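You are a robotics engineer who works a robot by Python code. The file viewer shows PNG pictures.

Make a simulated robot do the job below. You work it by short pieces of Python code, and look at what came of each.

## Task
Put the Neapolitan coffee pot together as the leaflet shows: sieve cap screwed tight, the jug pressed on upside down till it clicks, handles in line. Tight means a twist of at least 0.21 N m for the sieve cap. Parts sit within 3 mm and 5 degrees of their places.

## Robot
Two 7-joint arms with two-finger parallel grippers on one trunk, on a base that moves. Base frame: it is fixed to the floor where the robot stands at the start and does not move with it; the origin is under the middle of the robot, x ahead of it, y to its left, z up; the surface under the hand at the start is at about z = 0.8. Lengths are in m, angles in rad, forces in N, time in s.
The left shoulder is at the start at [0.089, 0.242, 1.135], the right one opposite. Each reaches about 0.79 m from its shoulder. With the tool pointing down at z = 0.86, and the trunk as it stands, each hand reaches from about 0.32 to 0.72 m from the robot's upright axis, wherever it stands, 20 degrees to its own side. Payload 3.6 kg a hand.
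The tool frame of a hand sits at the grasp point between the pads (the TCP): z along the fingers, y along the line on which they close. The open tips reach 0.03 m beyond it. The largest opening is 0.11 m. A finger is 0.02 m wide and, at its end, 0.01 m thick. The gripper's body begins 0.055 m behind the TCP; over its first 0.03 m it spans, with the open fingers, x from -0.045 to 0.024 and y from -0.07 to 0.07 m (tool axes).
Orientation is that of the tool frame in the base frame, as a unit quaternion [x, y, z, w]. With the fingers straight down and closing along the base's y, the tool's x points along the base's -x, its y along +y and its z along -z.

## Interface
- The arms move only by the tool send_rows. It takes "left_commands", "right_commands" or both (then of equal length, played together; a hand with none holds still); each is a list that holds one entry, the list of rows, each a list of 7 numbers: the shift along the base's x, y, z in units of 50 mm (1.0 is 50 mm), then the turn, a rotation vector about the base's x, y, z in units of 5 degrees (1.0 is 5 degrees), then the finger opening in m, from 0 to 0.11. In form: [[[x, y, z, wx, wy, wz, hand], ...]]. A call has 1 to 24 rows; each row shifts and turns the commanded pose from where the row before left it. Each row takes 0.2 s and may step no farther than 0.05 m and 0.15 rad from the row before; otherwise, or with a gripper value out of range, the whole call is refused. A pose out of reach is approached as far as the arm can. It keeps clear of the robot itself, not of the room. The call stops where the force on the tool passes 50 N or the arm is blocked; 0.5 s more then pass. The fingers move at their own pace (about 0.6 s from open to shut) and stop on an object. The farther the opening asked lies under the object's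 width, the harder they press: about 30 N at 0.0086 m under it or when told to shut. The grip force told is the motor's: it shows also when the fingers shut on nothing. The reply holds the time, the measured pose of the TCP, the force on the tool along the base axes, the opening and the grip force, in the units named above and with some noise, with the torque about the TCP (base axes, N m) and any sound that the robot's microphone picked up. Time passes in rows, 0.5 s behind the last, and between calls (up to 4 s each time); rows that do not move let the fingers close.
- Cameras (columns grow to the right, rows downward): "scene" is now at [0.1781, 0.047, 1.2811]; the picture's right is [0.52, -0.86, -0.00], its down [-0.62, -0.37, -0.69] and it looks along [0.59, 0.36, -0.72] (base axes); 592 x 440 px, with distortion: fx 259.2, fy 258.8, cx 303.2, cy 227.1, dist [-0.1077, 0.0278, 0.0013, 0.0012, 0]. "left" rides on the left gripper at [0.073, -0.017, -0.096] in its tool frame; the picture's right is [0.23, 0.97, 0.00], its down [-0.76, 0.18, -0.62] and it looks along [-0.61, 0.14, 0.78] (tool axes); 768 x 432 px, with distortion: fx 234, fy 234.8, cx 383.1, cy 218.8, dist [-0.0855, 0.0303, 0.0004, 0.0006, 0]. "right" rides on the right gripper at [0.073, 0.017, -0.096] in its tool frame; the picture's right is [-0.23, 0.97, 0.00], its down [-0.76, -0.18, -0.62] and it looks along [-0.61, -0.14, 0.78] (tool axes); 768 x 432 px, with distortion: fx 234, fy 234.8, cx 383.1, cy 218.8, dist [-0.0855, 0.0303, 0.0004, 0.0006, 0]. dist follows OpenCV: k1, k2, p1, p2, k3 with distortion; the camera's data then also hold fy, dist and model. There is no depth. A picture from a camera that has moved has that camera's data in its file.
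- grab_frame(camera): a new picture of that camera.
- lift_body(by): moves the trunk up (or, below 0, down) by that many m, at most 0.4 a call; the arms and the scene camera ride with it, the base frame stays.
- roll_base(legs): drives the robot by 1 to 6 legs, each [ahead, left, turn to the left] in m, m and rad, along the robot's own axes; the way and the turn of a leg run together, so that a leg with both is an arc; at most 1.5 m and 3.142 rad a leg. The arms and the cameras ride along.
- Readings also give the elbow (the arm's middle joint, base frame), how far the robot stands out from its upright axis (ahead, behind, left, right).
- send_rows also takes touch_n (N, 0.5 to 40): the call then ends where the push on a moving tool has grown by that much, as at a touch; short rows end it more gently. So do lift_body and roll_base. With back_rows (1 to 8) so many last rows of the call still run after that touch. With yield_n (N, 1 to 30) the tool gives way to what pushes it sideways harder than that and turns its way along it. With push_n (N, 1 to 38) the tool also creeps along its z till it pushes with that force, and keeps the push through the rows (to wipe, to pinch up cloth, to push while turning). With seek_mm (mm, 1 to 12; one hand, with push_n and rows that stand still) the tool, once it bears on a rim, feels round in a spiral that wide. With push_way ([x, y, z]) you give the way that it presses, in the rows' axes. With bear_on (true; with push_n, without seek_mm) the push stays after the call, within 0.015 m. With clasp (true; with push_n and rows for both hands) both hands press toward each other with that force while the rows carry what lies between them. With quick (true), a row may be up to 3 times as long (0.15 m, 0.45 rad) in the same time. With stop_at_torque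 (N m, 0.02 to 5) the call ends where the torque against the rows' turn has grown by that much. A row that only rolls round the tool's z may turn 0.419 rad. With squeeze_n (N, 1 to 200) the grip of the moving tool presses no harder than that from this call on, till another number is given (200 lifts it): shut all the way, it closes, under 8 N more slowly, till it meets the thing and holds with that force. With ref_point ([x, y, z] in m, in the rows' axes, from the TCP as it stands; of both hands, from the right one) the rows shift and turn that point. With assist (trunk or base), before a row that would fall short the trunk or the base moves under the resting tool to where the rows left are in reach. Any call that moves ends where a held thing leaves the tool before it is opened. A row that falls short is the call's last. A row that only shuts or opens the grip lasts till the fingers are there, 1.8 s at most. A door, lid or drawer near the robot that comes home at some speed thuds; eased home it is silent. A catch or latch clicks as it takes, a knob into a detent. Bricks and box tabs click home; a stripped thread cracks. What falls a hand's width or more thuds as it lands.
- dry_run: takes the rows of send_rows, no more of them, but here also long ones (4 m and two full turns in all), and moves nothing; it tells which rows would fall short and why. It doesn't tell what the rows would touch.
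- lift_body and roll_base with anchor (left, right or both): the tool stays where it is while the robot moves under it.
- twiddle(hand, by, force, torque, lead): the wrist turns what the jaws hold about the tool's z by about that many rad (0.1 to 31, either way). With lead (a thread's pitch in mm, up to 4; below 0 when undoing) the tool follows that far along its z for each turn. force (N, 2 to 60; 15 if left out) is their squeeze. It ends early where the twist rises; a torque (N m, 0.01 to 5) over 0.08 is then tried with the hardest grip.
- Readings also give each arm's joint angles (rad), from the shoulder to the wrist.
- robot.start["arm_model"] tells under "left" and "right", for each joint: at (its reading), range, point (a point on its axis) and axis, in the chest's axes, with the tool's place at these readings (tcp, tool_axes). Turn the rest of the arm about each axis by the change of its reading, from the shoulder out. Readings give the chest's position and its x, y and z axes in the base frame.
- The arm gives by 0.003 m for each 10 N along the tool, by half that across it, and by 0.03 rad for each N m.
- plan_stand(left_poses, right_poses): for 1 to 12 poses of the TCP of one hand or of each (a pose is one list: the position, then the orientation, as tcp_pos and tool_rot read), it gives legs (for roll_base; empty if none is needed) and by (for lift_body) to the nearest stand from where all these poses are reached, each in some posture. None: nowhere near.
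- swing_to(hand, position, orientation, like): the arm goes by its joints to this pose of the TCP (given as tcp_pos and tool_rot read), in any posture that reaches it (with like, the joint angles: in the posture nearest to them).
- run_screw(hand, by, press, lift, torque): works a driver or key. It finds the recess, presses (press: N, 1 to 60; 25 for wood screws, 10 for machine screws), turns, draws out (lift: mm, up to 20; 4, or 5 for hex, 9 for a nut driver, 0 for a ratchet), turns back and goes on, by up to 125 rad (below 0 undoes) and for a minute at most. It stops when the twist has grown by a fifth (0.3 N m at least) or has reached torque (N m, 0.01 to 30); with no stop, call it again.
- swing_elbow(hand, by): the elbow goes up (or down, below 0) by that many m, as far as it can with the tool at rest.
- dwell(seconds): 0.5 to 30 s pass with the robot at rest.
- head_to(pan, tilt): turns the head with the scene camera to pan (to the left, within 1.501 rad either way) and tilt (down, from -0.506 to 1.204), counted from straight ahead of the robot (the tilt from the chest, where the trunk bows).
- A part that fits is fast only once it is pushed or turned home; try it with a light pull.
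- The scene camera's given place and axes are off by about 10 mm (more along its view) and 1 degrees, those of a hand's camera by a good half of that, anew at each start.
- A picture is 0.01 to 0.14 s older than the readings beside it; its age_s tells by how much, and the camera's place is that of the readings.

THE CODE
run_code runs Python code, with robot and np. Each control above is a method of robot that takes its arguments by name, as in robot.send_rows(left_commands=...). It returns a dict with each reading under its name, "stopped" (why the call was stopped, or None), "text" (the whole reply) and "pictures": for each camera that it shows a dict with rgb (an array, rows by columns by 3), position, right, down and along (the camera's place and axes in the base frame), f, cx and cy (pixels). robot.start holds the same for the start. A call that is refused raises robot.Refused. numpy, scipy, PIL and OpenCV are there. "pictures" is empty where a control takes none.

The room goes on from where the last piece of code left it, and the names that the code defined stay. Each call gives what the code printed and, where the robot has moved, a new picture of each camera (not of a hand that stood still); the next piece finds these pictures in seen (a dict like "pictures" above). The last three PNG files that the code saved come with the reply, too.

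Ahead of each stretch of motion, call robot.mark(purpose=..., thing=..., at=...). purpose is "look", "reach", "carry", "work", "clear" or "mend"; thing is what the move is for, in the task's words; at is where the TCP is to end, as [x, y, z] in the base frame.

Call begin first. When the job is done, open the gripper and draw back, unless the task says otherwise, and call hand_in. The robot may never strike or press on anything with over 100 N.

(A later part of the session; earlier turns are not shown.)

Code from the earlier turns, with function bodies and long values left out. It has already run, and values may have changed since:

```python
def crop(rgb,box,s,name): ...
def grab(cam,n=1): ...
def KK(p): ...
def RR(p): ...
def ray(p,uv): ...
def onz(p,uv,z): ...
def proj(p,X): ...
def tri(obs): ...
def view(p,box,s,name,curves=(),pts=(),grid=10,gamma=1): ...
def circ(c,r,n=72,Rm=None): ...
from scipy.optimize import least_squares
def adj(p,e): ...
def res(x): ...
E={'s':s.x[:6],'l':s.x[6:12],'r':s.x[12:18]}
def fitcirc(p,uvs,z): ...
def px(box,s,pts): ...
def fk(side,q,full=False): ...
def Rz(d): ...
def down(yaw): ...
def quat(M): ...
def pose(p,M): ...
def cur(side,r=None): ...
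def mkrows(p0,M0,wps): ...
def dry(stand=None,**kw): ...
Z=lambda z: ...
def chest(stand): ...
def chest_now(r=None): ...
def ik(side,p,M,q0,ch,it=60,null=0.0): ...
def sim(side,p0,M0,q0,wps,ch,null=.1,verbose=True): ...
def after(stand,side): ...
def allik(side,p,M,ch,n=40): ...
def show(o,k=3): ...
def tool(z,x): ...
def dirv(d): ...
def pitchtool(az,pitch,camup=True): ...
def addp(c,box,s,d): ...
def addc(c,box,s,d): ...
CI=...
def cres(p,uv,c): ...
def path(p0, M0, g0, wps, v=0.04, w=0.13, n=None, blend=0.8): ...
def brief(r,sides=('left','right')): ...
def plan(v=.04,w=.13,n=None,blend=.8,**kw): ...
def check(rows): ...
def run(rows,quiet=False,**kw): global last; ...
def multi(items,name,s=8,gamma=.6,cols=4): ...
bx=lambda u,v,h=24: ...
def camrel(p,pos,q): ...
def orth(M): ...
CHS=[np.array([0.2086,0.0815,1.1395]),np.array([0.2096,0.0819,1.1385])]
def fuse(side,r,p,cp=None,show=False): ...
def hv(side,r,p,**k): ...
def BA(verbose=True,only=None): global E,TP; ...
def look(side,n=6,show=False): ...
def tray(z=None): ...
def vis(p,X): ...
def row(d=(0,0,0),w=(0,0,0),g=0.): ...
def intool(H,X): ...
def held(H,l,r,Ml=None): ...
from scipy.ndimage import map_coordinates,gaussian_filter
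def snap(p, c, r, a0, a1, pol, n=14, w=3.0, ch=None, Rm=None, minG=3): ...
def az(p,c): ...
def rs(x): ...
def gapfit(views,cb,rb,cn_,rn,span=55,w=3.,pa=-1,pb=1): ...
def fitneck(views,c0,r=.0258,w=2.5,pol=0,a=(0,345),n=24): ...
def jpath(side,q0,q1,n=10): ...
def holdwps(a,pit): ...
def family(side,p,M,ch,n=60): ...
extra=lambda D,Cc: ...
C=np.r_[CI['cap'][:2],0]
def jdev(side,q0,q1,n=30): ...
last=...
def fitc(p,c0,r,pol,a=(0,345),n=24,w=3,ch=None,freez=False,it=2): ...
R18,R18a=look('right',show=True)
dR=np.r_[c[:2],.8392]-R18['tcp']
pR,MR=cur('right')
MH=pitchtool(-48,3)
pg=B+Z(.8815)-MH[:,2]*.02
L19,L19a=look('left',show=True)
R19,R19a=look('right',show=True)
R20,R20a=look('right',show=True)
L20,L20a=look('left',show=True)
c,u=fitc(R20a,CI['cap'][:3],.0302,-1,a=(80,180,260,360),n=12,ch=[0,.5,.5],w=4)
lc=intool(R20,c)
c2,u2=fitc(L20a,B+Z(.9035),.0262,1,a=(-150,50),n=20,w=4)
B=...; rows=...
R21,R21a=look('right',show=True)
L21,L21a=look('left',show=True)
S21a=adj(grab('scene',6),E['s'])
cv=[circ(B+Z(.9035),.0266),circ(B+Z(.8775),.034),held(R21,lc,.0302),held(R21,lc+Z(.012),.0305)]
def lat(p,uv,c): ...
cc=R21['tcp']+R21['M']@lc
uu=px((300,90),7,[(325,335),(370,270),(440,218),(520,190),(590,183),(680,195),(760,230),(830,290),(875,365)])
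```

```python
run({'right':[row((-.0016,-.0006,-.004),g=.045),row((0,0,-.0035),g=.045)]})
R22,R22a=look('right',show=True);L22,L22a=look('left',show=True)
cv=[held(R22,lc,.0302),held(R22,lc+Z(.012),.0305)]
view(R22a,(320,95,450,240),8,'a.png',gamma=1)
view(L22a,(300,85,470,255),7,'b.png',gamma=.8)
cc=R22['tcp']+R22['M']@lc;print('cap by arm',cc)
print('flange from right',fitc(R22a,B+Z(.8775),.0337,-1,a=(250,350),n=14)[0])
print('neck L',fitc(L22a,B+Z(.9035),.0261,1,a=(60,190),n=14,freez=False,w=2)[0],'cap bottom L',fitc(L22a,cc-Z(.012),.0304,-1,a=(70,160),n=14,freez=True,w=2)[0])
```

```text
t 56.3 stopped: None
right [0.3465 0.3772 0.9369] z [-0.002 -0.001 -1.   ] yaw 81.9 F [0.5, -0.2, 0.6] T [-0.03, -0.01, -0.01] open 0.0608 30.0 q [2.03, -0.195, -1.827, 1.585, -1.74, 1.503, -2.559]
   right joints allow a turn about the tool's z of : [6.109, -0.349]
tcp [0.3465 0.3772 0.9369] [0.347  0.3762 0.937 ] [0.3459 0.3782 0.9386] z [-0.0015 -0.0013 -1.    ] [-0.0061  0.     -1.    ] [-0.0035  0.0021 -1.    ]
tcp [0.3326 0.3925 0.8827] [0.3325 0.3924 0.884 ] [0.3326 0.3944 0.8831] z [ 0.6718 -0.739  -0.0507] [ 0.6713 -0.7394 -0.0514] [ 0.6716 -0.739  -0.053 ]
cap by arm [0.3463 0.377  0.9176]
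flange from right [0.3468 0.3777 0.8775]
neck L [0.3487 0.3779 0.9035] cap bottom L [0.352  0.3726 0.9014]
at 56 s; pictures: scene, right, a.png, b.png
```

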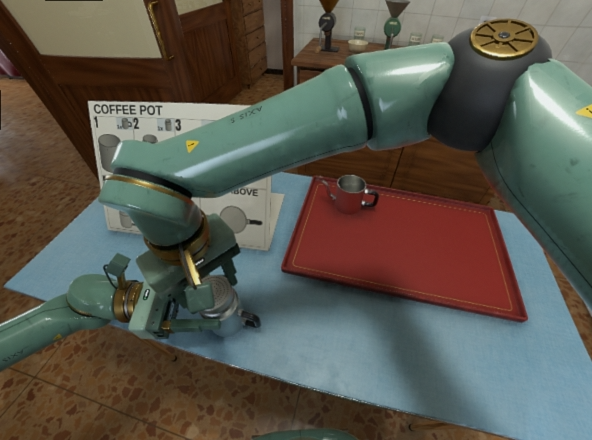

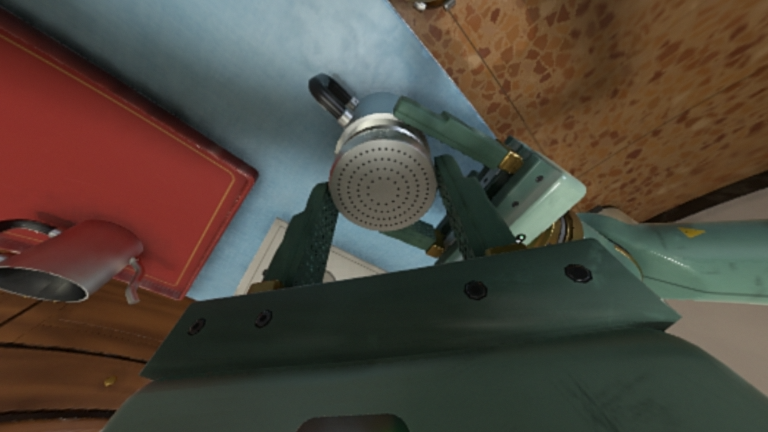

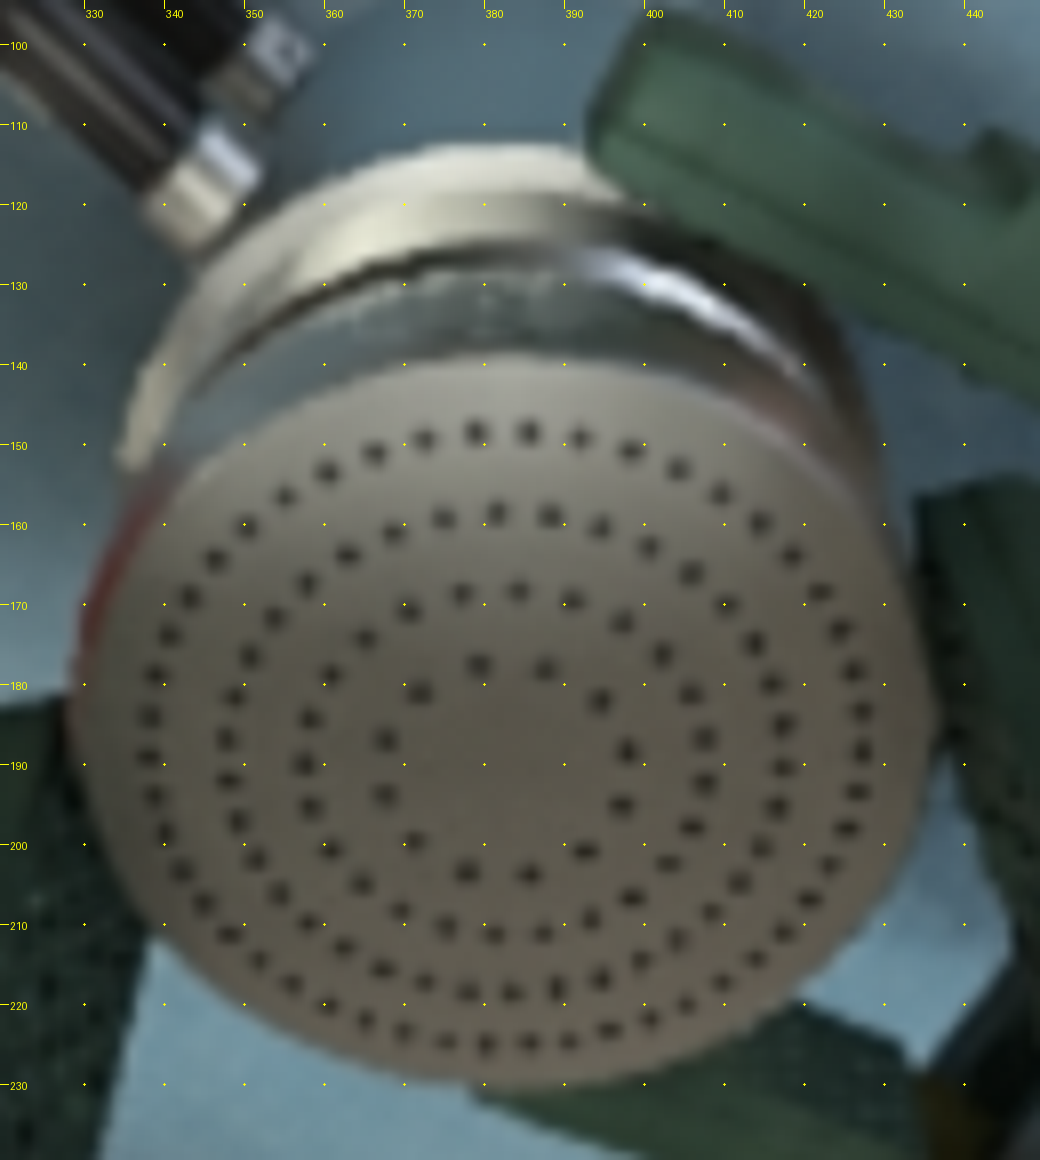

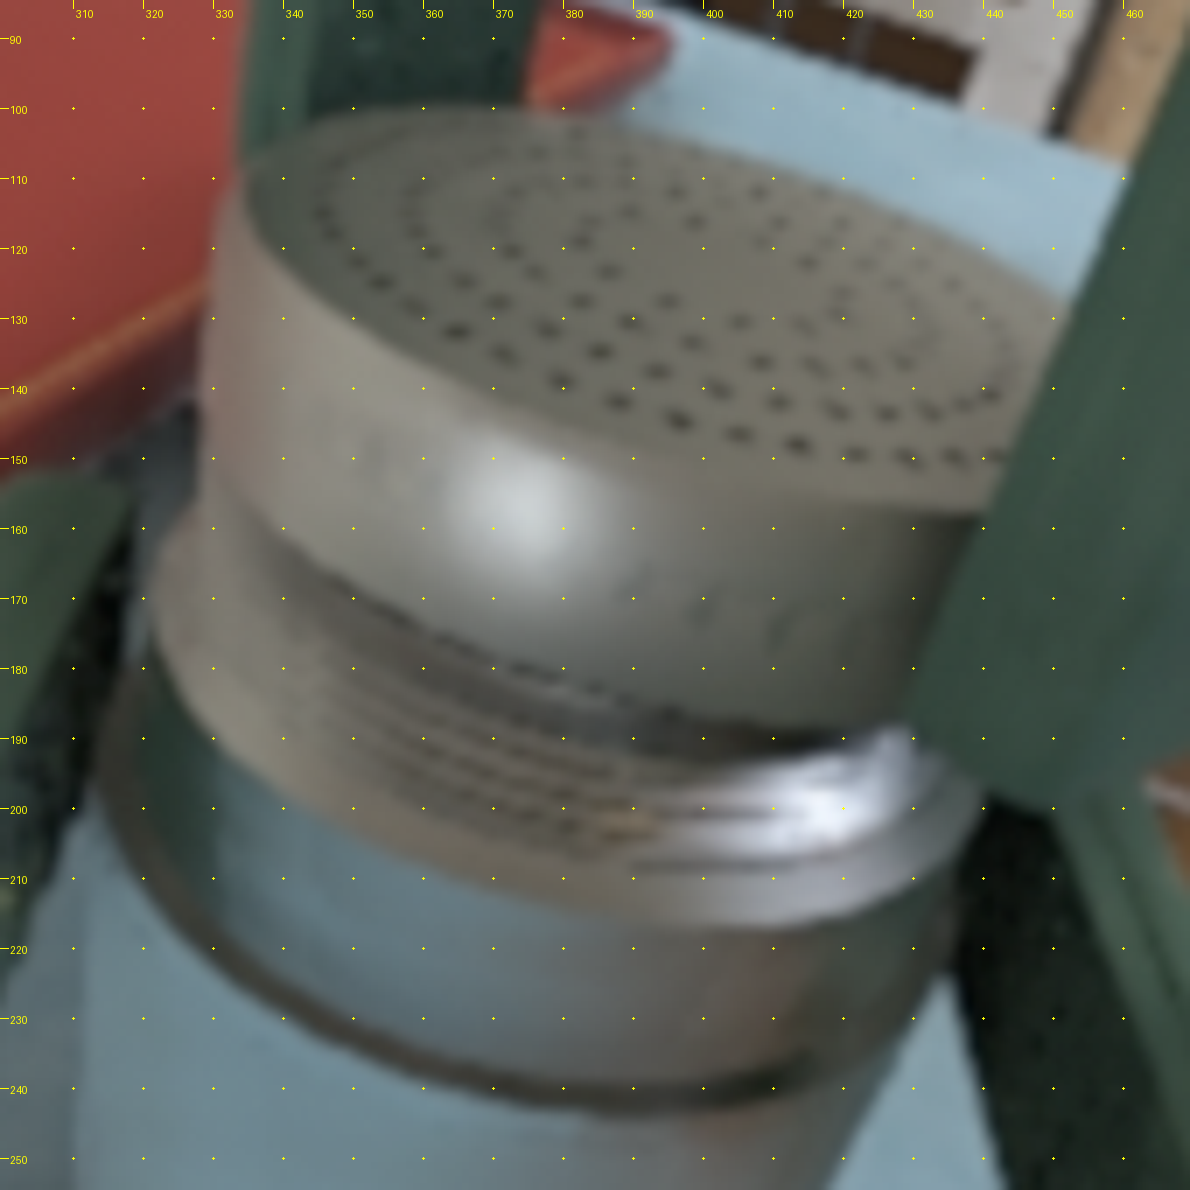

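```python
print('cap left sil',lat(L22a,px((300,85),7,[(215,230),(205,320),(198,400)]),B),'collar',lat(L22a,px((300,85),7,[(150,605)]),B))
run({'right':[row((.0009,.0011,0),g=.045)]+[row((0,0,-.002),g=.045)]*6},touch_n=4)
brief(last,['left'])
R23,R23a=look('right',show=True);L23,L23a=look('left')
view(R23a,(320,95,450,240),6,'a.png',gamma=1)
view(L23a,(300,85,470,255),7,'b.png',gamma=.8)
```

```text
cap left sil [-0.0291 -0.0292 -0.0292] collar [-0.0312]
t 57.8 stopped: stopped in row 5 (right hand): the force on the tool changed by as much as was asked; the commanded pose now lies on the row's line, as far along as the tool got
right [0.3466 0.3783 0.9357] z [-0.003  0.003 -1.   ] yaw 81.9 F [-0.4, 0.1, -0.1] T [0.0, 0.01, 0.0] open 0.0608 30.2 q [2.026, -0.194, -1.833, 1.588, -1.745, 1.497, -2.553]
   right joints allow a turn about the tool's z of : [6.109, -0.349]
   stopped in row 5 (right hand) : the force on the tool changed by as much as was asked; the commanded pose now lies on the row's line, as far along as the tool got
t 57.8 stopped: stopped in row 5 (right hand): the force on the tool changed by as much as was asked; the commanded pose now lies on the row's line, as far along as the tool got
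left [0.3326 0.3926 0.8827] z [ 0.669 -0.741 -0.052] yaw -227.9 F [-0.6, -1.1, 1.0] T [-0.08, -0.09, -0.01] open 0.0673 29.2 q [0.539, 1.091, -0.918, 1.948, -0.714, 0.97, -2.147]
   right joints allow a turn about the tool's z of : [6.109, -0.349]
   stopped in row 5 (right hand) : the force on the tool changed by as much as was asked; the commanded pose now lies on the row's line, as far along as the tool got
tcp [0.3466 0.3783 0.9357] [0.3479 0.3771 0.935 ] [0.3469 0.3779 0.9356] z [-0.0026  0.003  -1.    ] [-0.0019  0.0022 -1.    ] [-0.001   0.0034 -1.    ]
at 58 s; pictures: scene, a.png, b.png
```

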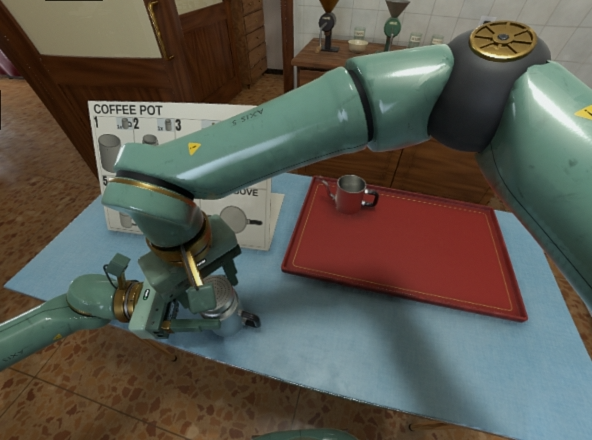

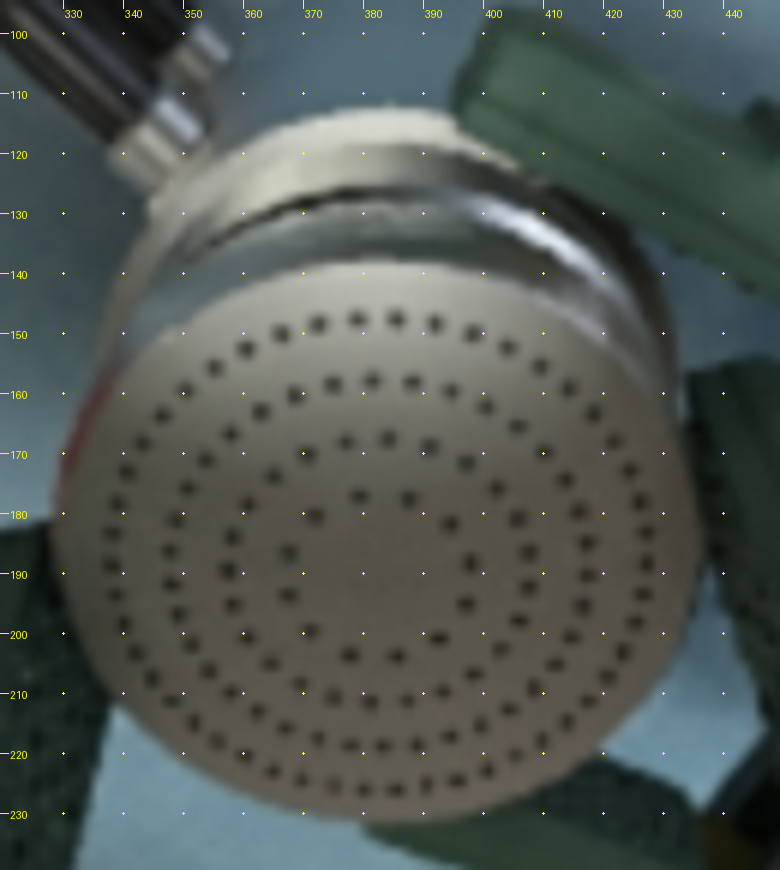

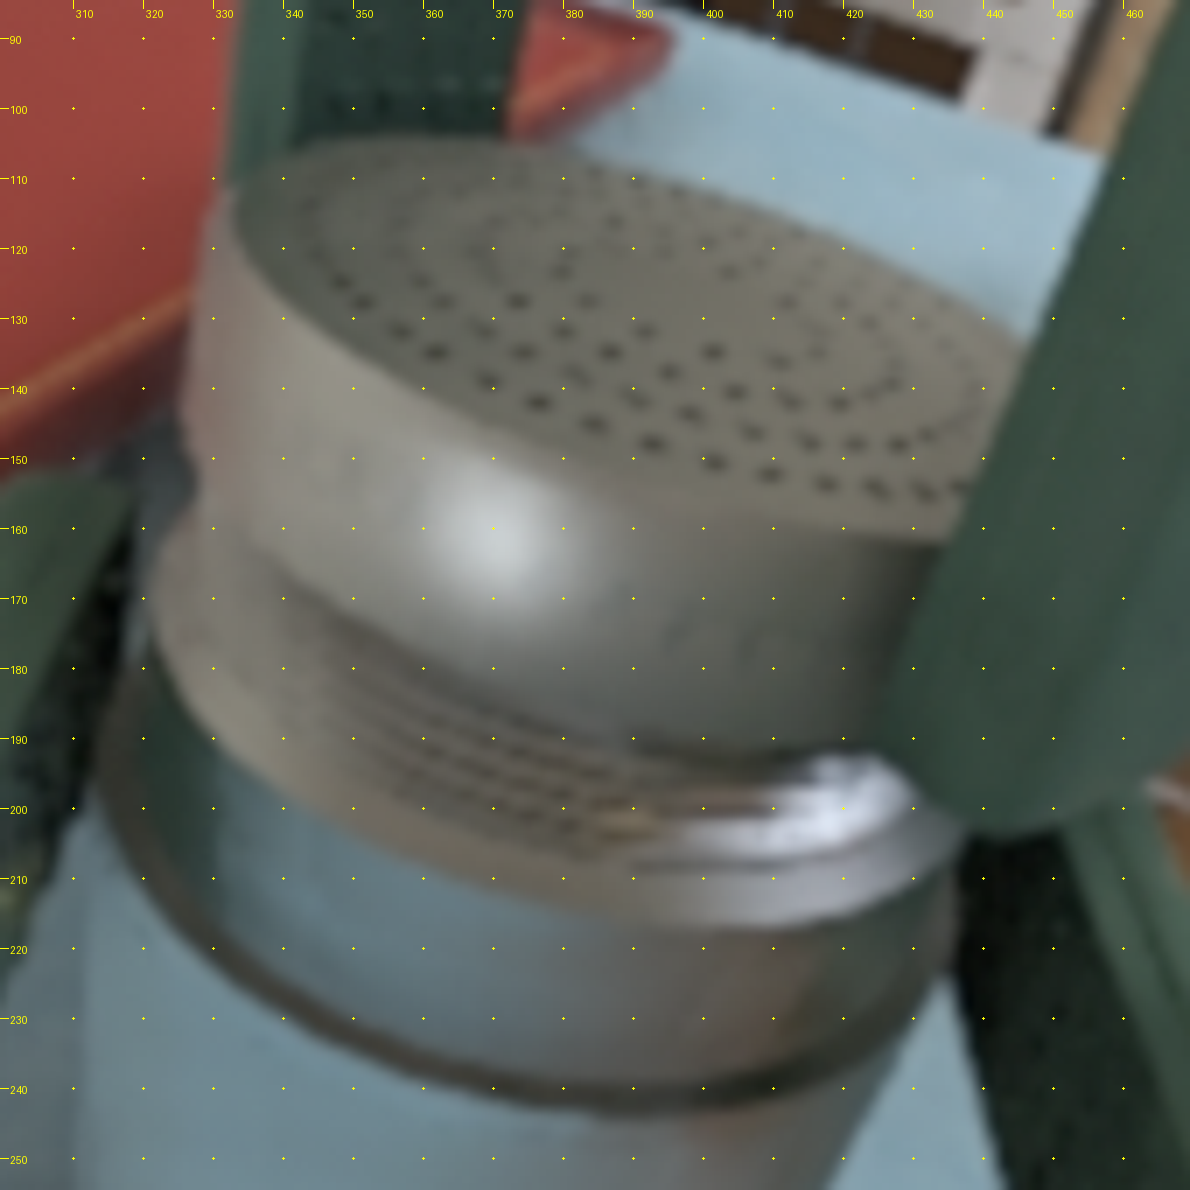

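```python
def holes(p,c,Rm=np.eye(3),rmax=.028):
    img=p['rgbf'].mean(2);d=gaussian_filter(img,2.5)-gaussian_filter(img,.8)
    from scipy.ndimage import maximum_filter
    v,u=np.where((d==maximum_filter(d,5))&(d>1.6));uv=np.c_[u,v].astype(float)
    X=onz(p,uv,c[2]);k=(np.linalg.norm(X[:,:2]-c[:2],axis=1)<rmax)&(np.linalg.norm(uv-proj(p,c),axis=1)<90);uv=uv[k]
    for q in uv:
        a,b=int(q[0]),int(q[1]);q+=[.5*(d[b,a-1]-d[b,a+1])/(d[b,a-1]-2*d[b,a]+d[b,a+1]),.5*(d[b-1,a]-d[b+1,a])/(d[b-1,a]-2*d[b,a]+d[b+1,a])]
    return uv
cc=R22['tcp']+R22['M']@lc;uv=holes(R22a,cc);rr=np.sort(np.linalg.norm(onz(R22a,uv,cc[2])[:,:2]-cc[:2],axis=1));print(rr)
RH=np.array([.008,.0137,.0193,.025])
def capfit(p,c0,zs=.0005):
    uv=holes(p,c0);d=ray(p,uv)
    def f(x):
        n=np.r_[x[3:5],1.];X=p['position']+d*(((x[:3]-p['position'])@n)/(d@n))[:,None];r=np.linalg.norm(X-x[:3],axis=1)
        e=r[:,None]-RH;return np.r_[e[np.arange(len(r)),np.abs(e).argmin(1)]/.0003,(x[2]-c0[2])/zs]
    s=min([least_squares(f,np.r_[c0+[dx,dy,0],0,0],loss='cauchy',x_scale=[.001]*3+[.02]*2) for dx in(-.002,0,.002) for dy in(-.002,0,.002)],key=lambda s:s.cost);return s.x,round(s.cost,1),len(uv)
for Rr,Ra_,La_ in((R21,R21a,L21a),(R22,R22a,L22a),(R23,R23a,L23a)):
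    cc=Rr['tcp']+Rr['M']@lc;a=capfit(Ra_,cc);b=capfit(La_,cc);print(cc,'\n R',a,'\n L',b,'lat',lat(La_,proj(La_,b[0][:3]),B))
print('cap left sil',lat(L23a,px((300,85),7,[(200,260),(188,340),(180,410)]),B))
print('flange from right',fitc(R23a,B+Z(.8775),.0337,-1,a=(250,350),n=14)[0])
```

```text
[0.0081 0.0082 0.0082 0.0084 0.0085 0.0085 0.0088 0.0089 0.009  0.0091 0.0092 0.0093 0.0134 0.0135 0.0135 0.0135 0.0135 0.0136 0.0136 0.0137 0.0137 0.0139
 0.0139 0.014  0.0141 0.0142 0.0143 0.0143 0.0143 0.0143 0.0145 0.0146 0.0146 0.0146 0.0146 0.0147 0.0187 0.0187 0.0188 0.0188 0.0189 0.0189 0.019  0.019
 0.019  0.0191 0.0191 0.0191 0.0192 0.0192 0.0193 0.0193 0.0193 0.0194 0.0194 0.0195 0.0196 0.0196 0.0197 0.0197 0.0197 0.0198 0.0198 0.0198 0.0199 0.0199
 0.02   0.02   0.02   0.02   0.02   0.0201 0.0239 0.0239 0.0241 0.0241 0.0242 0.0242 0.0242 0.0242 0.0243 0.0243 0.0243 0.0243 0.0244 0.0244 0.0244 0.0245
 0.0245 0.0246 0.0246 0.0246 0.0247 0.0247 0.0248 0.0248 0.0249 0.0249 0.0249 0.025  0.025  0.0251 0.0251 0.0251 0.0251 0.0252 0.0252 0.0252 0.0253 0.0253
 0.0253 0.0253 0.0254 0.0254 0.0254 0.0254 0.0254 0.0254 0.0254 0.0255 0.0275 0.0276 0.0277 0.0278 0.028 ]
[0.3491 0.3791 0.9254] 
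 R (array([0.3491, 0.3785, 0.9254, 0.0017, 0.0037]), np.float64(49.2), 127) 
 L (array([ 0.3519,  0.3754,  0.9252,  0.006 , -0.0211]), np.float64(72.3), 76) lat [-0.0032]
[0.3463 0.377  0.9176] 
 R (array([0.3464, 0.3764, 0.9176, 0.0036, 0.0037]), np.float64(45.3), 125) 
 L (array([ 0.3386,  0.3906,  0.9232, -0.0067, -0.0928]), np.float64(87.7), 81) lat [-0.0013]
[0.3471 0.3776 0.9155] 
 R (array([ 0.3471,  0.3769,  0.9155, -0.003 , -0.0381]), np.float64(38.1), 122) 
 L (array([ 0.343 ,  0.3765,  0.9165,  0.0053, -0.0159]), np.float64(82.6), 73) lat [0.0034]
cap left sil [-0.0297 -0.03   -0.0301]
flange from right [0.3465 0.3786 0.8775]
at 58 s; pictures: none, as the robot has not moved
```

```python
RH=np.array([.0087,.0141,.0194,.0247])
run({'right':[row((-.0003,.002,0),g=.045)]+[row((0,0,-.002),g=.045)]*7},touch_n=5)
brief(last,['left'])
def capcheck():
    global Rr,Ra_,Lr,La_
    Rr,Ra_=look('right');Lr,La_=look('left')
    cc=Rr['tcp']+Rr['M']@lc;print('tcp',Rr['tcp'],'cap',capfit(Ra_,cc))
    view(Ra_,(320,95,450,240),6,'a.png',gamma=1)
    view(La_,(300,85,470,255),7,'b.png',gamma=.8)
capcheck()
print('flange from right',fitc(Ra_,B+Z(.8775),.0337,-1,a=(250,350),n=14)[0])
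```

```text
t 59.3 stopped: stopped in row 5 (right hand): the force on the tool changed by as much as was asked; the commanded pose now lies on the row's line, as far along as the tool got
right [0.3462 0.3791 0.931 ] z [ 0.003  0.005 -1.   ] yaw 82.0 F [2.1, 1.6, 1.1] T [-0.03, -0.12, 0.0] open 0.0608 30.1 q [2.021, -0.202, -1.84, 1.578, -1.749, 1.492, -2.553]
   right joints allow a turn about the tool's z of : [6.109, -0.349]
   stopped in row 5 (right hand) : the force on the tool changed by as much as was asked; the commanded pose now lies on the row's line, as far along as the tool got
t 59.3 stopped: stopped in row 5 (right hand): the force on the tool changed by as much as was asked; the commanded pose now lies on the row's line, as far along as the tool got
left [0.3324 0.3927 0.8827] z [ 0.67  -0.74  -0.053] yaw -227.8 F [-1.6, -1.1, 2.1] T [-0.04, -0.05, -0.05] open 0.0673 29.9 q [0.539, 1.093, -0.918, 1.948, -0.714, 0.97, -2.149]
   right joints allow a turn about the tool's z of : [6.109, -0.349]
   stopped in row 5 (right hand) : the force on the tool changed by as much as was asked; the commanded pose now lies on the row's line, as far along as the tool got
tcp [0.3466 0.3797 0.9318] cap (array([ 0.3466,  0.3788,  0.9123, -0.001 , -0.0012]), np.float64(4.5), 120)
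flange from right [0.3465 0.3786 0.8775]
at 59 s; pictures: scene, right, a.png, b.png
```

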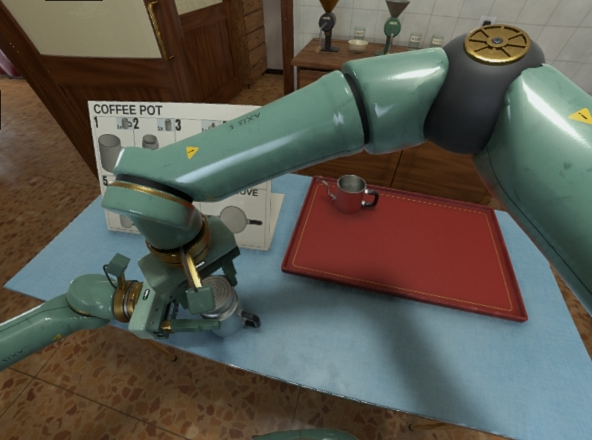

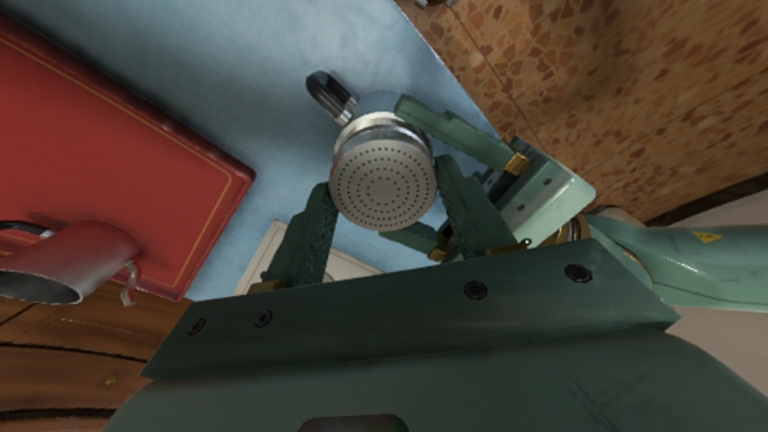

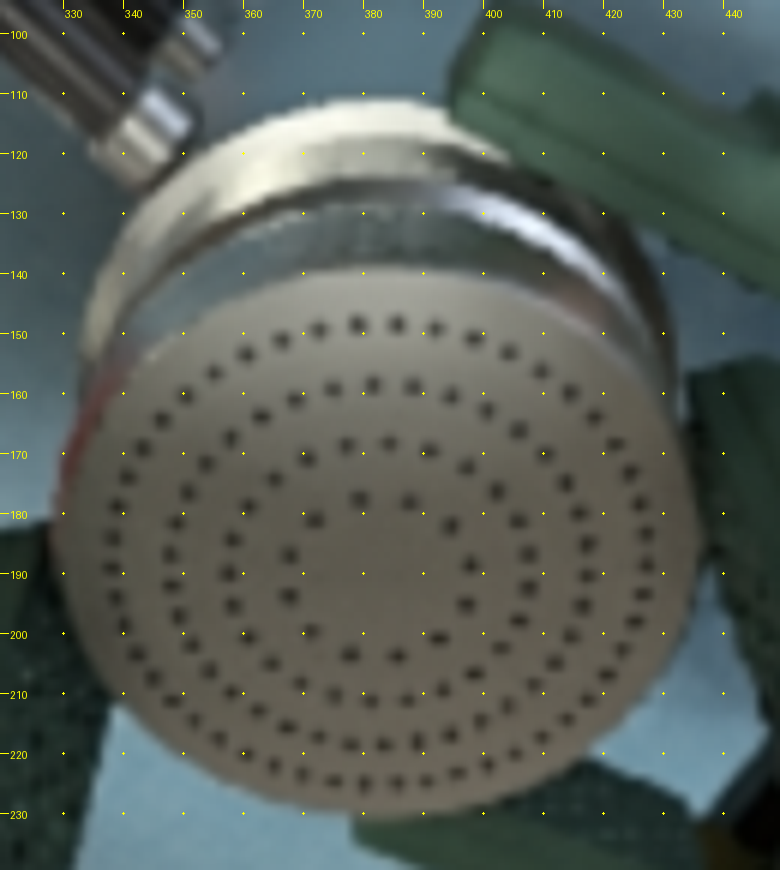

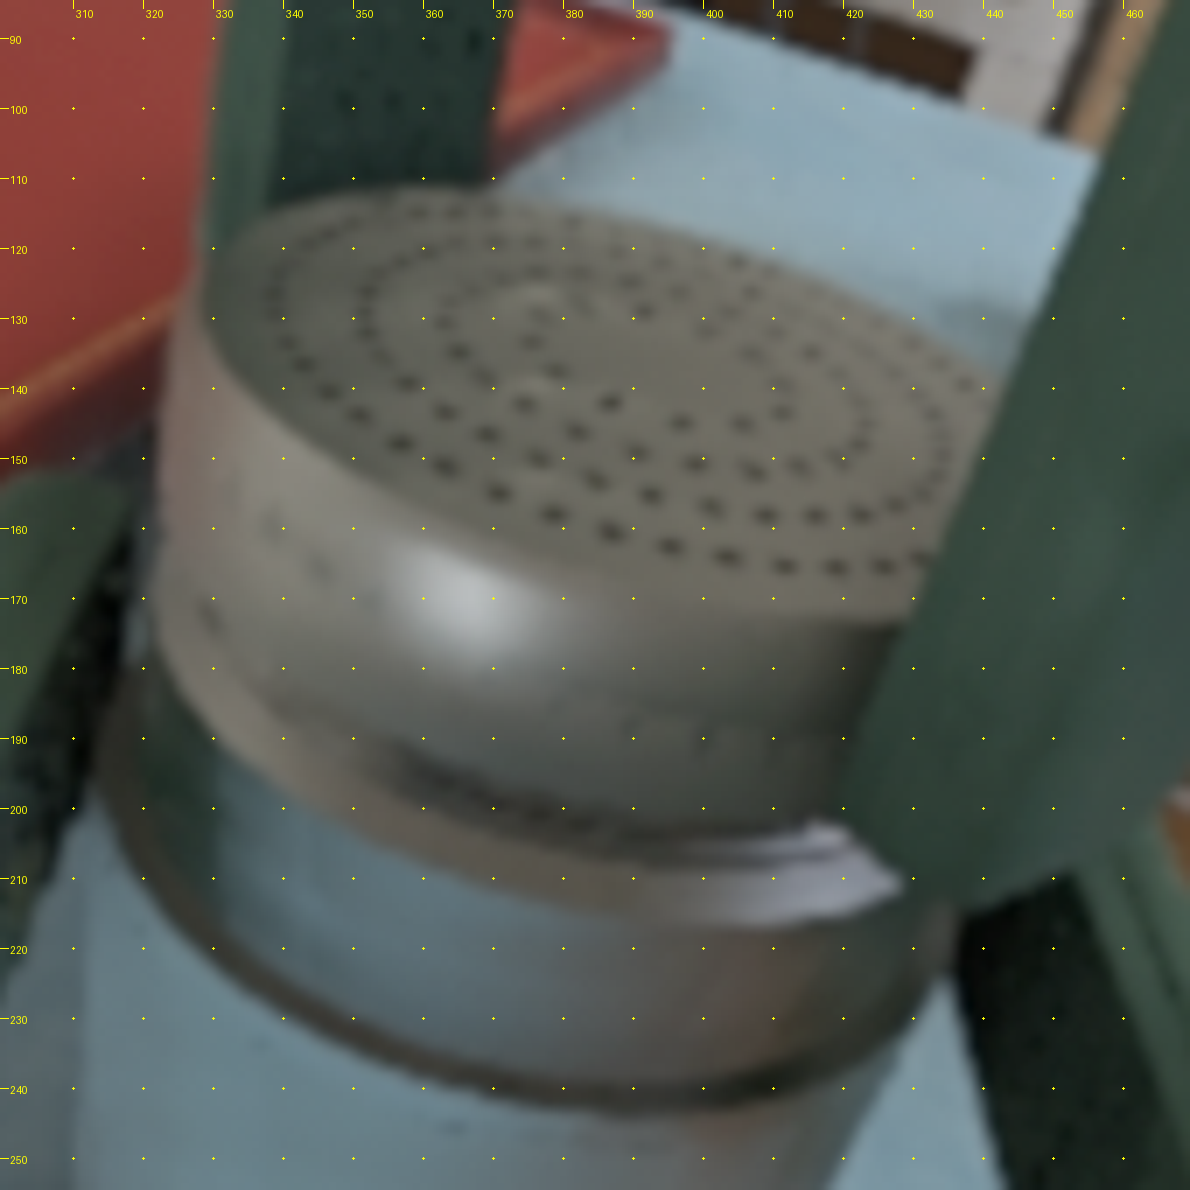

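```python
B=np.array([.3466,.3786,0]);Lc0=La_
robot.mark(purpose='work',thing='sieve cap, screwed tight',at=[.3466,.379,.927])
run({'right':[row(w=(0,0,-a),g=.045) for a in [.08,.15]+[.2]*14+[.12]]},push_n=5,stop_at_torque=.18)
brief(last,['left']);capcheck()
def capz(p):
    c=np.r_[.3471,.3781,Rr['tcp'][2]-.0199];u=snap(p,c,.0295,-100,-10,1,n=16,w=5)
    s=least_squares(lambda x:cres(p,u,np.r_[c[:2],x,.0295])/.3,c[2:],loss='cauchy',x_scale=.001);return s.x,len(u),s.cost
print(capz(Lc0),capz(La_))
```

```text
t 63.2 stopped: None
right [0.3462 0.3777 0.9312] z [ 0.  0. -1.] yaw -98.4 F [2.4, -3.7, 4.6] T [-0.1, -0.09, 0.06] open 0.0608 29.7 q [1.88, -0.176, -1.717, 1.578, -1.97, 1.684, 0.546]
   right joints allow a turn about the tool's z of : [2.793, -3.491]
t 63.2 stopped: None
left [0.3334 0.394  0.8819] z [ 0.671 -0.74  -0.056] yaw -227.8 F [-2.7, 1.4, 1.8] T [0.0, 0.04, -0.03] open 0.0673 29.5 q [0.539, 1.094, -0.918, 1.948, -0.714, 0.97, -2.145]
   right joints allow a turn about the tool's z of : [2.793, -3.491]
tcp [0.3461 0.3784 0.931 ] cap (array([ 0.3463,  0.3795,  0.9115, -0.0057, -0.0035]), np.float64(17.0), 125)
(array([0.9128]), 14, np.float64(10.54937721723772)) (array([0.9114]), 13, np.float64(8.063029441000529))
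at 63 s; pictures: scene, right, a.png, b.png
```

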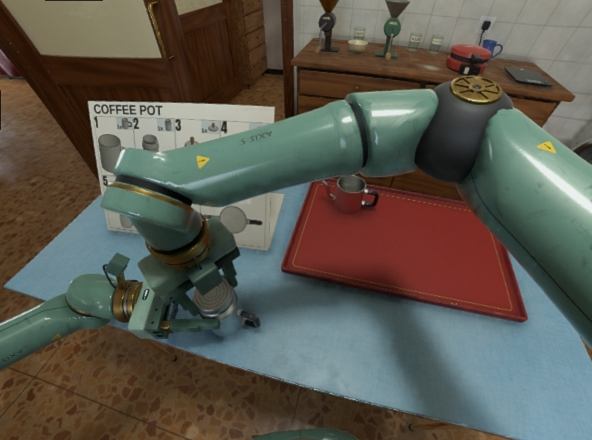

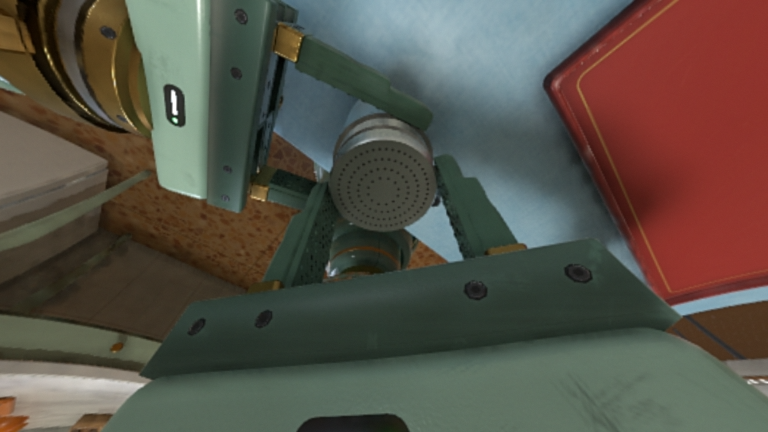

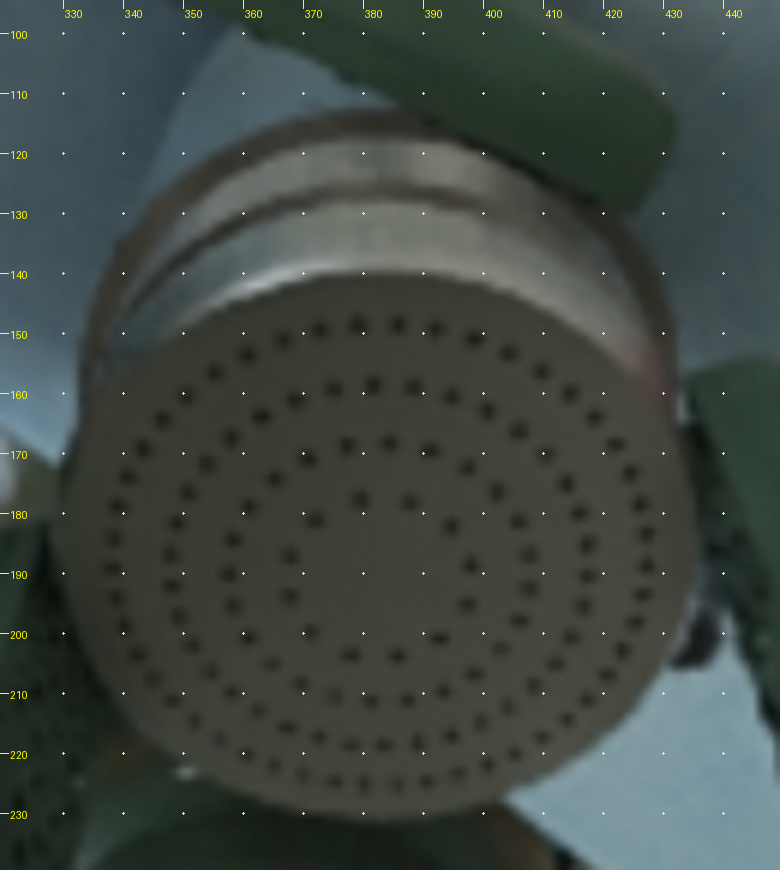

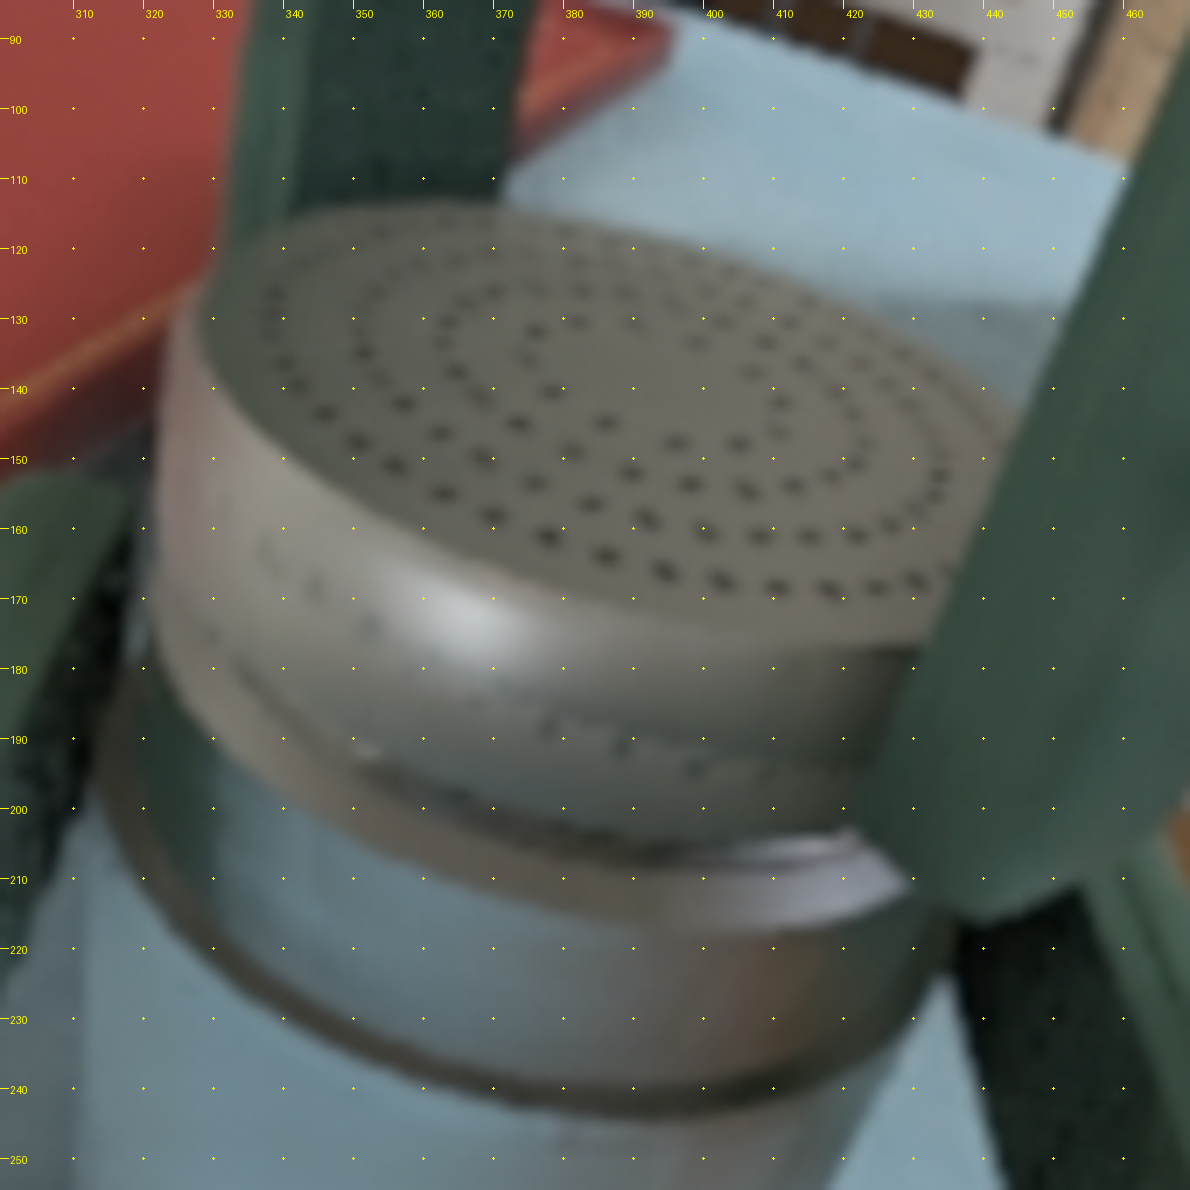

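```python
run({'right':[row(w=(0,0,-a),g=.045) for a in [.08]+[.15]*17+[.08]]},push_n=5,stop_at_torque=.16)
brief(last,['left']);capcheck();print(capz(La_))
```

```text
t 67.4 stopped: None
right [0.346  0.3788 0.9307] z [ 0.003  0.    -1.   ] yaw -253.2 F [1.3, 2.8, 3.6] T [0.02, -0.04, 0.06] open 0.0608 30.3 q [1.595, -0.171, -1.468, 1.574, -2.463, 2.105, 3.028]
   right joints allow a turn about the tool's z of : [0.175, -6.283]
t 67.4 stopped: None
left [0.3335 0.3936 0.8818] z [ 0.669 -0.741 -0.056] yaw -227.9 F [-1.8, -0.2, 1.2] T [0.03, -0.06, -0.08] open 0.0673 29.7 q [0.539, 1.093, -0.918, 1.948, -0.716, 0.972, -2.147]
   right joints allow a turn about the tool's z of : [0.175, -6.283]
tcp [0.3462 0.3796 0.9303] cap (array([ 0.3466,  0.3787,  0.9109, -0.0012,  0.003 ]), np.float64(6.9), 121)
(array([0.9103]), 15, np.float64(6.493322526252876))
at 67 s; pictures: scene, right, a.png, b.png
```

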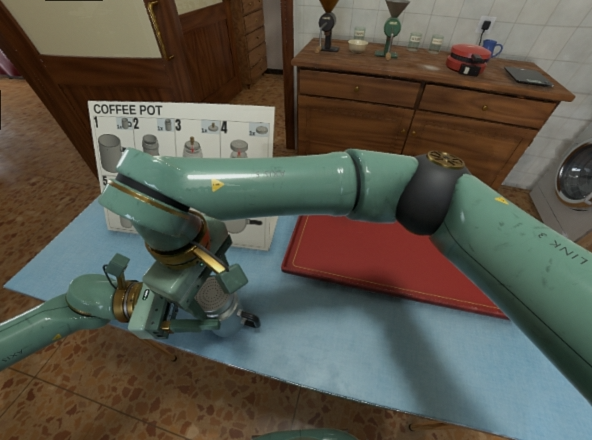

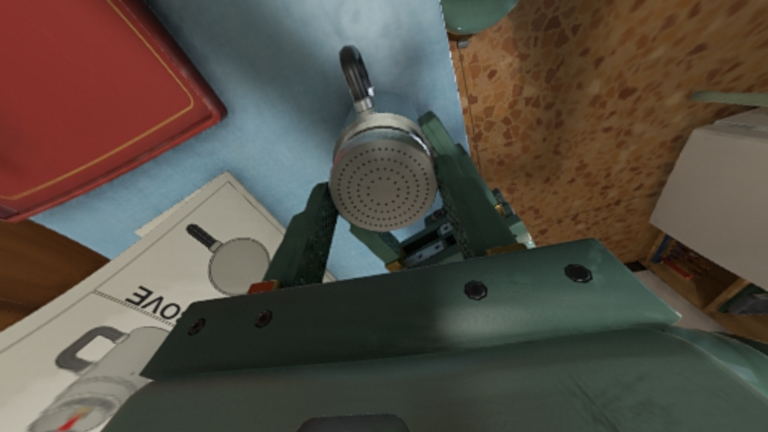

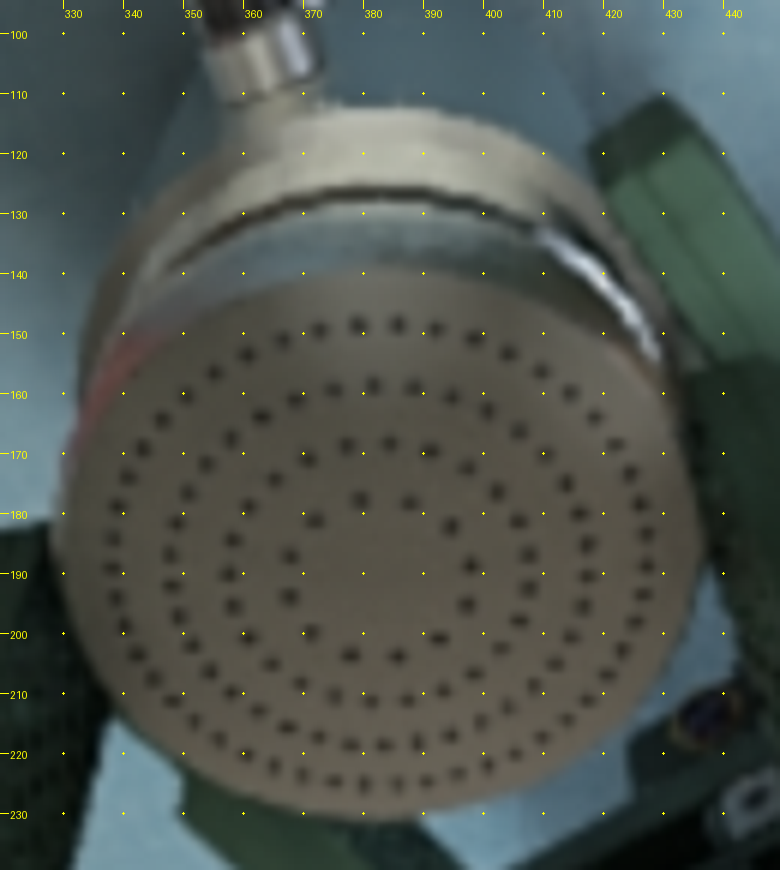

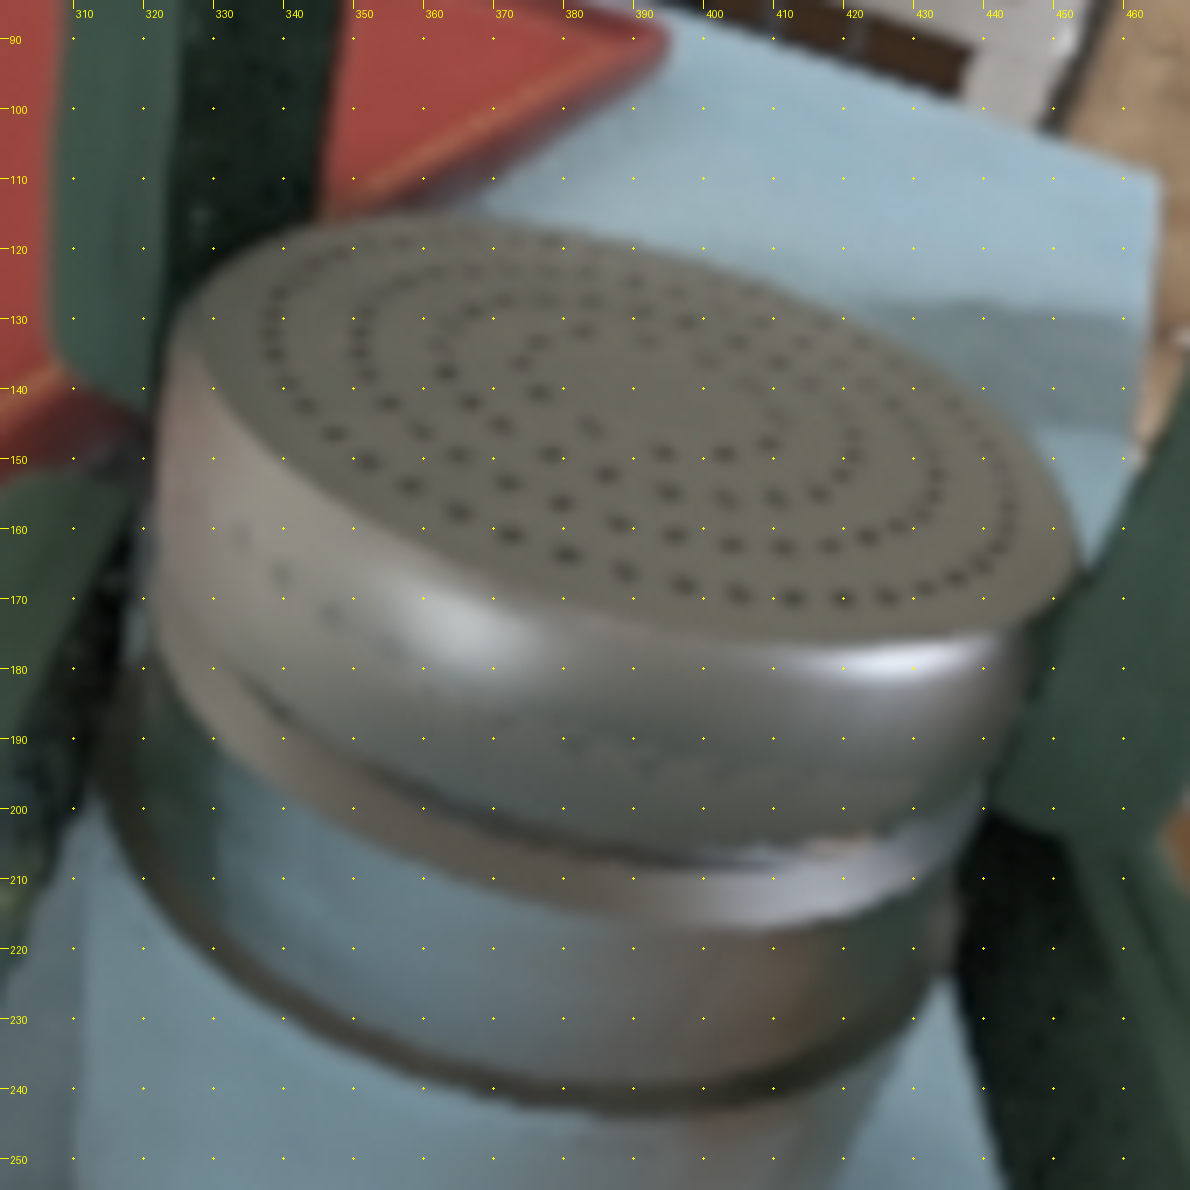

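```python
def roll(side,angs,g):
    z=cur(side)[1][:,2];return [row(w=np.array([0,0,-1.])*a,g=g) for a in angs]
run({'right':[row((0,0,.0015),g=.072)]+roll('right',[-.2]+[-.4]*13+[-.2],.072)+[row(g=.045)]})
capcheck()
if abs(last['right_opening']-.0608)<.001 and np.linalg.norm(last['right_force'])<10:
    run({'right':roll('right',[.08]+[.17]*23,.045)},push_n=5,stop_at_torque=.16)
    brief(last,['left']);capcheck();print(capz(La_))
```

```text
t 71.4 stopped: None
right [0.346  0.3795 0.9303] z [ 0.001  0.003 -1.   ] yaw 67.6 F [2.6, 0.1, 0.6] T [0.03, -0.09, -0.01] open 0.0602 29.8 q [2.023, -0.206, -1.848, 1.578, -1.737, 1.478, -2.297]
   right joints allow a turn about the tool's z of : [5.76, -0.698]
tcp [0.3462 0.3797 0.9299] cap (array([ 0.3461,  0.3796,  0.9112, -0.0014,  0.0024]), np.float64(10.3), 121)
t 76.7 stopped: None
right [0.3454 0.3786 0.9283] z [ 0.003 -0.004 -1.   ] yaw -161.1 F [1.0, -2.0, 3.9] T [0.0, -0.03, 0.02] open 0.0601 30.0 q [1.826, -0.175, -1.677, 1.571, -2.054, 1.756, 1.611]
   right joints allow a turn about the tool's z of : [1.745, -4.712]
t 76.7 stopped: None
left [0.3335 0.394  0.8818] z [ 0.672 -0.739 -0.056] yaw -227.7 F [-1.4, 1.8, 0.3] T [-0.04, 0.04, -0.01] open 0.0673 29.6 q [0.539, 1.094, -0.918, 1.95, -0.714, 0.97, -2.145]
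   right joints allow a turn about the tool's z of : [1.745, -4.712]
tcp [0.3458 0.3799 0.928 ] cap (array([ 0.3459,  0.3799,  0.9093, -0.0039, -0.0005]), np.float64(14.2), 123)
(array([0.9093]), 1, np.float64(3.4719918154205937e-26))
at 77 s; pictures: scene, right, a.png, b.png
```

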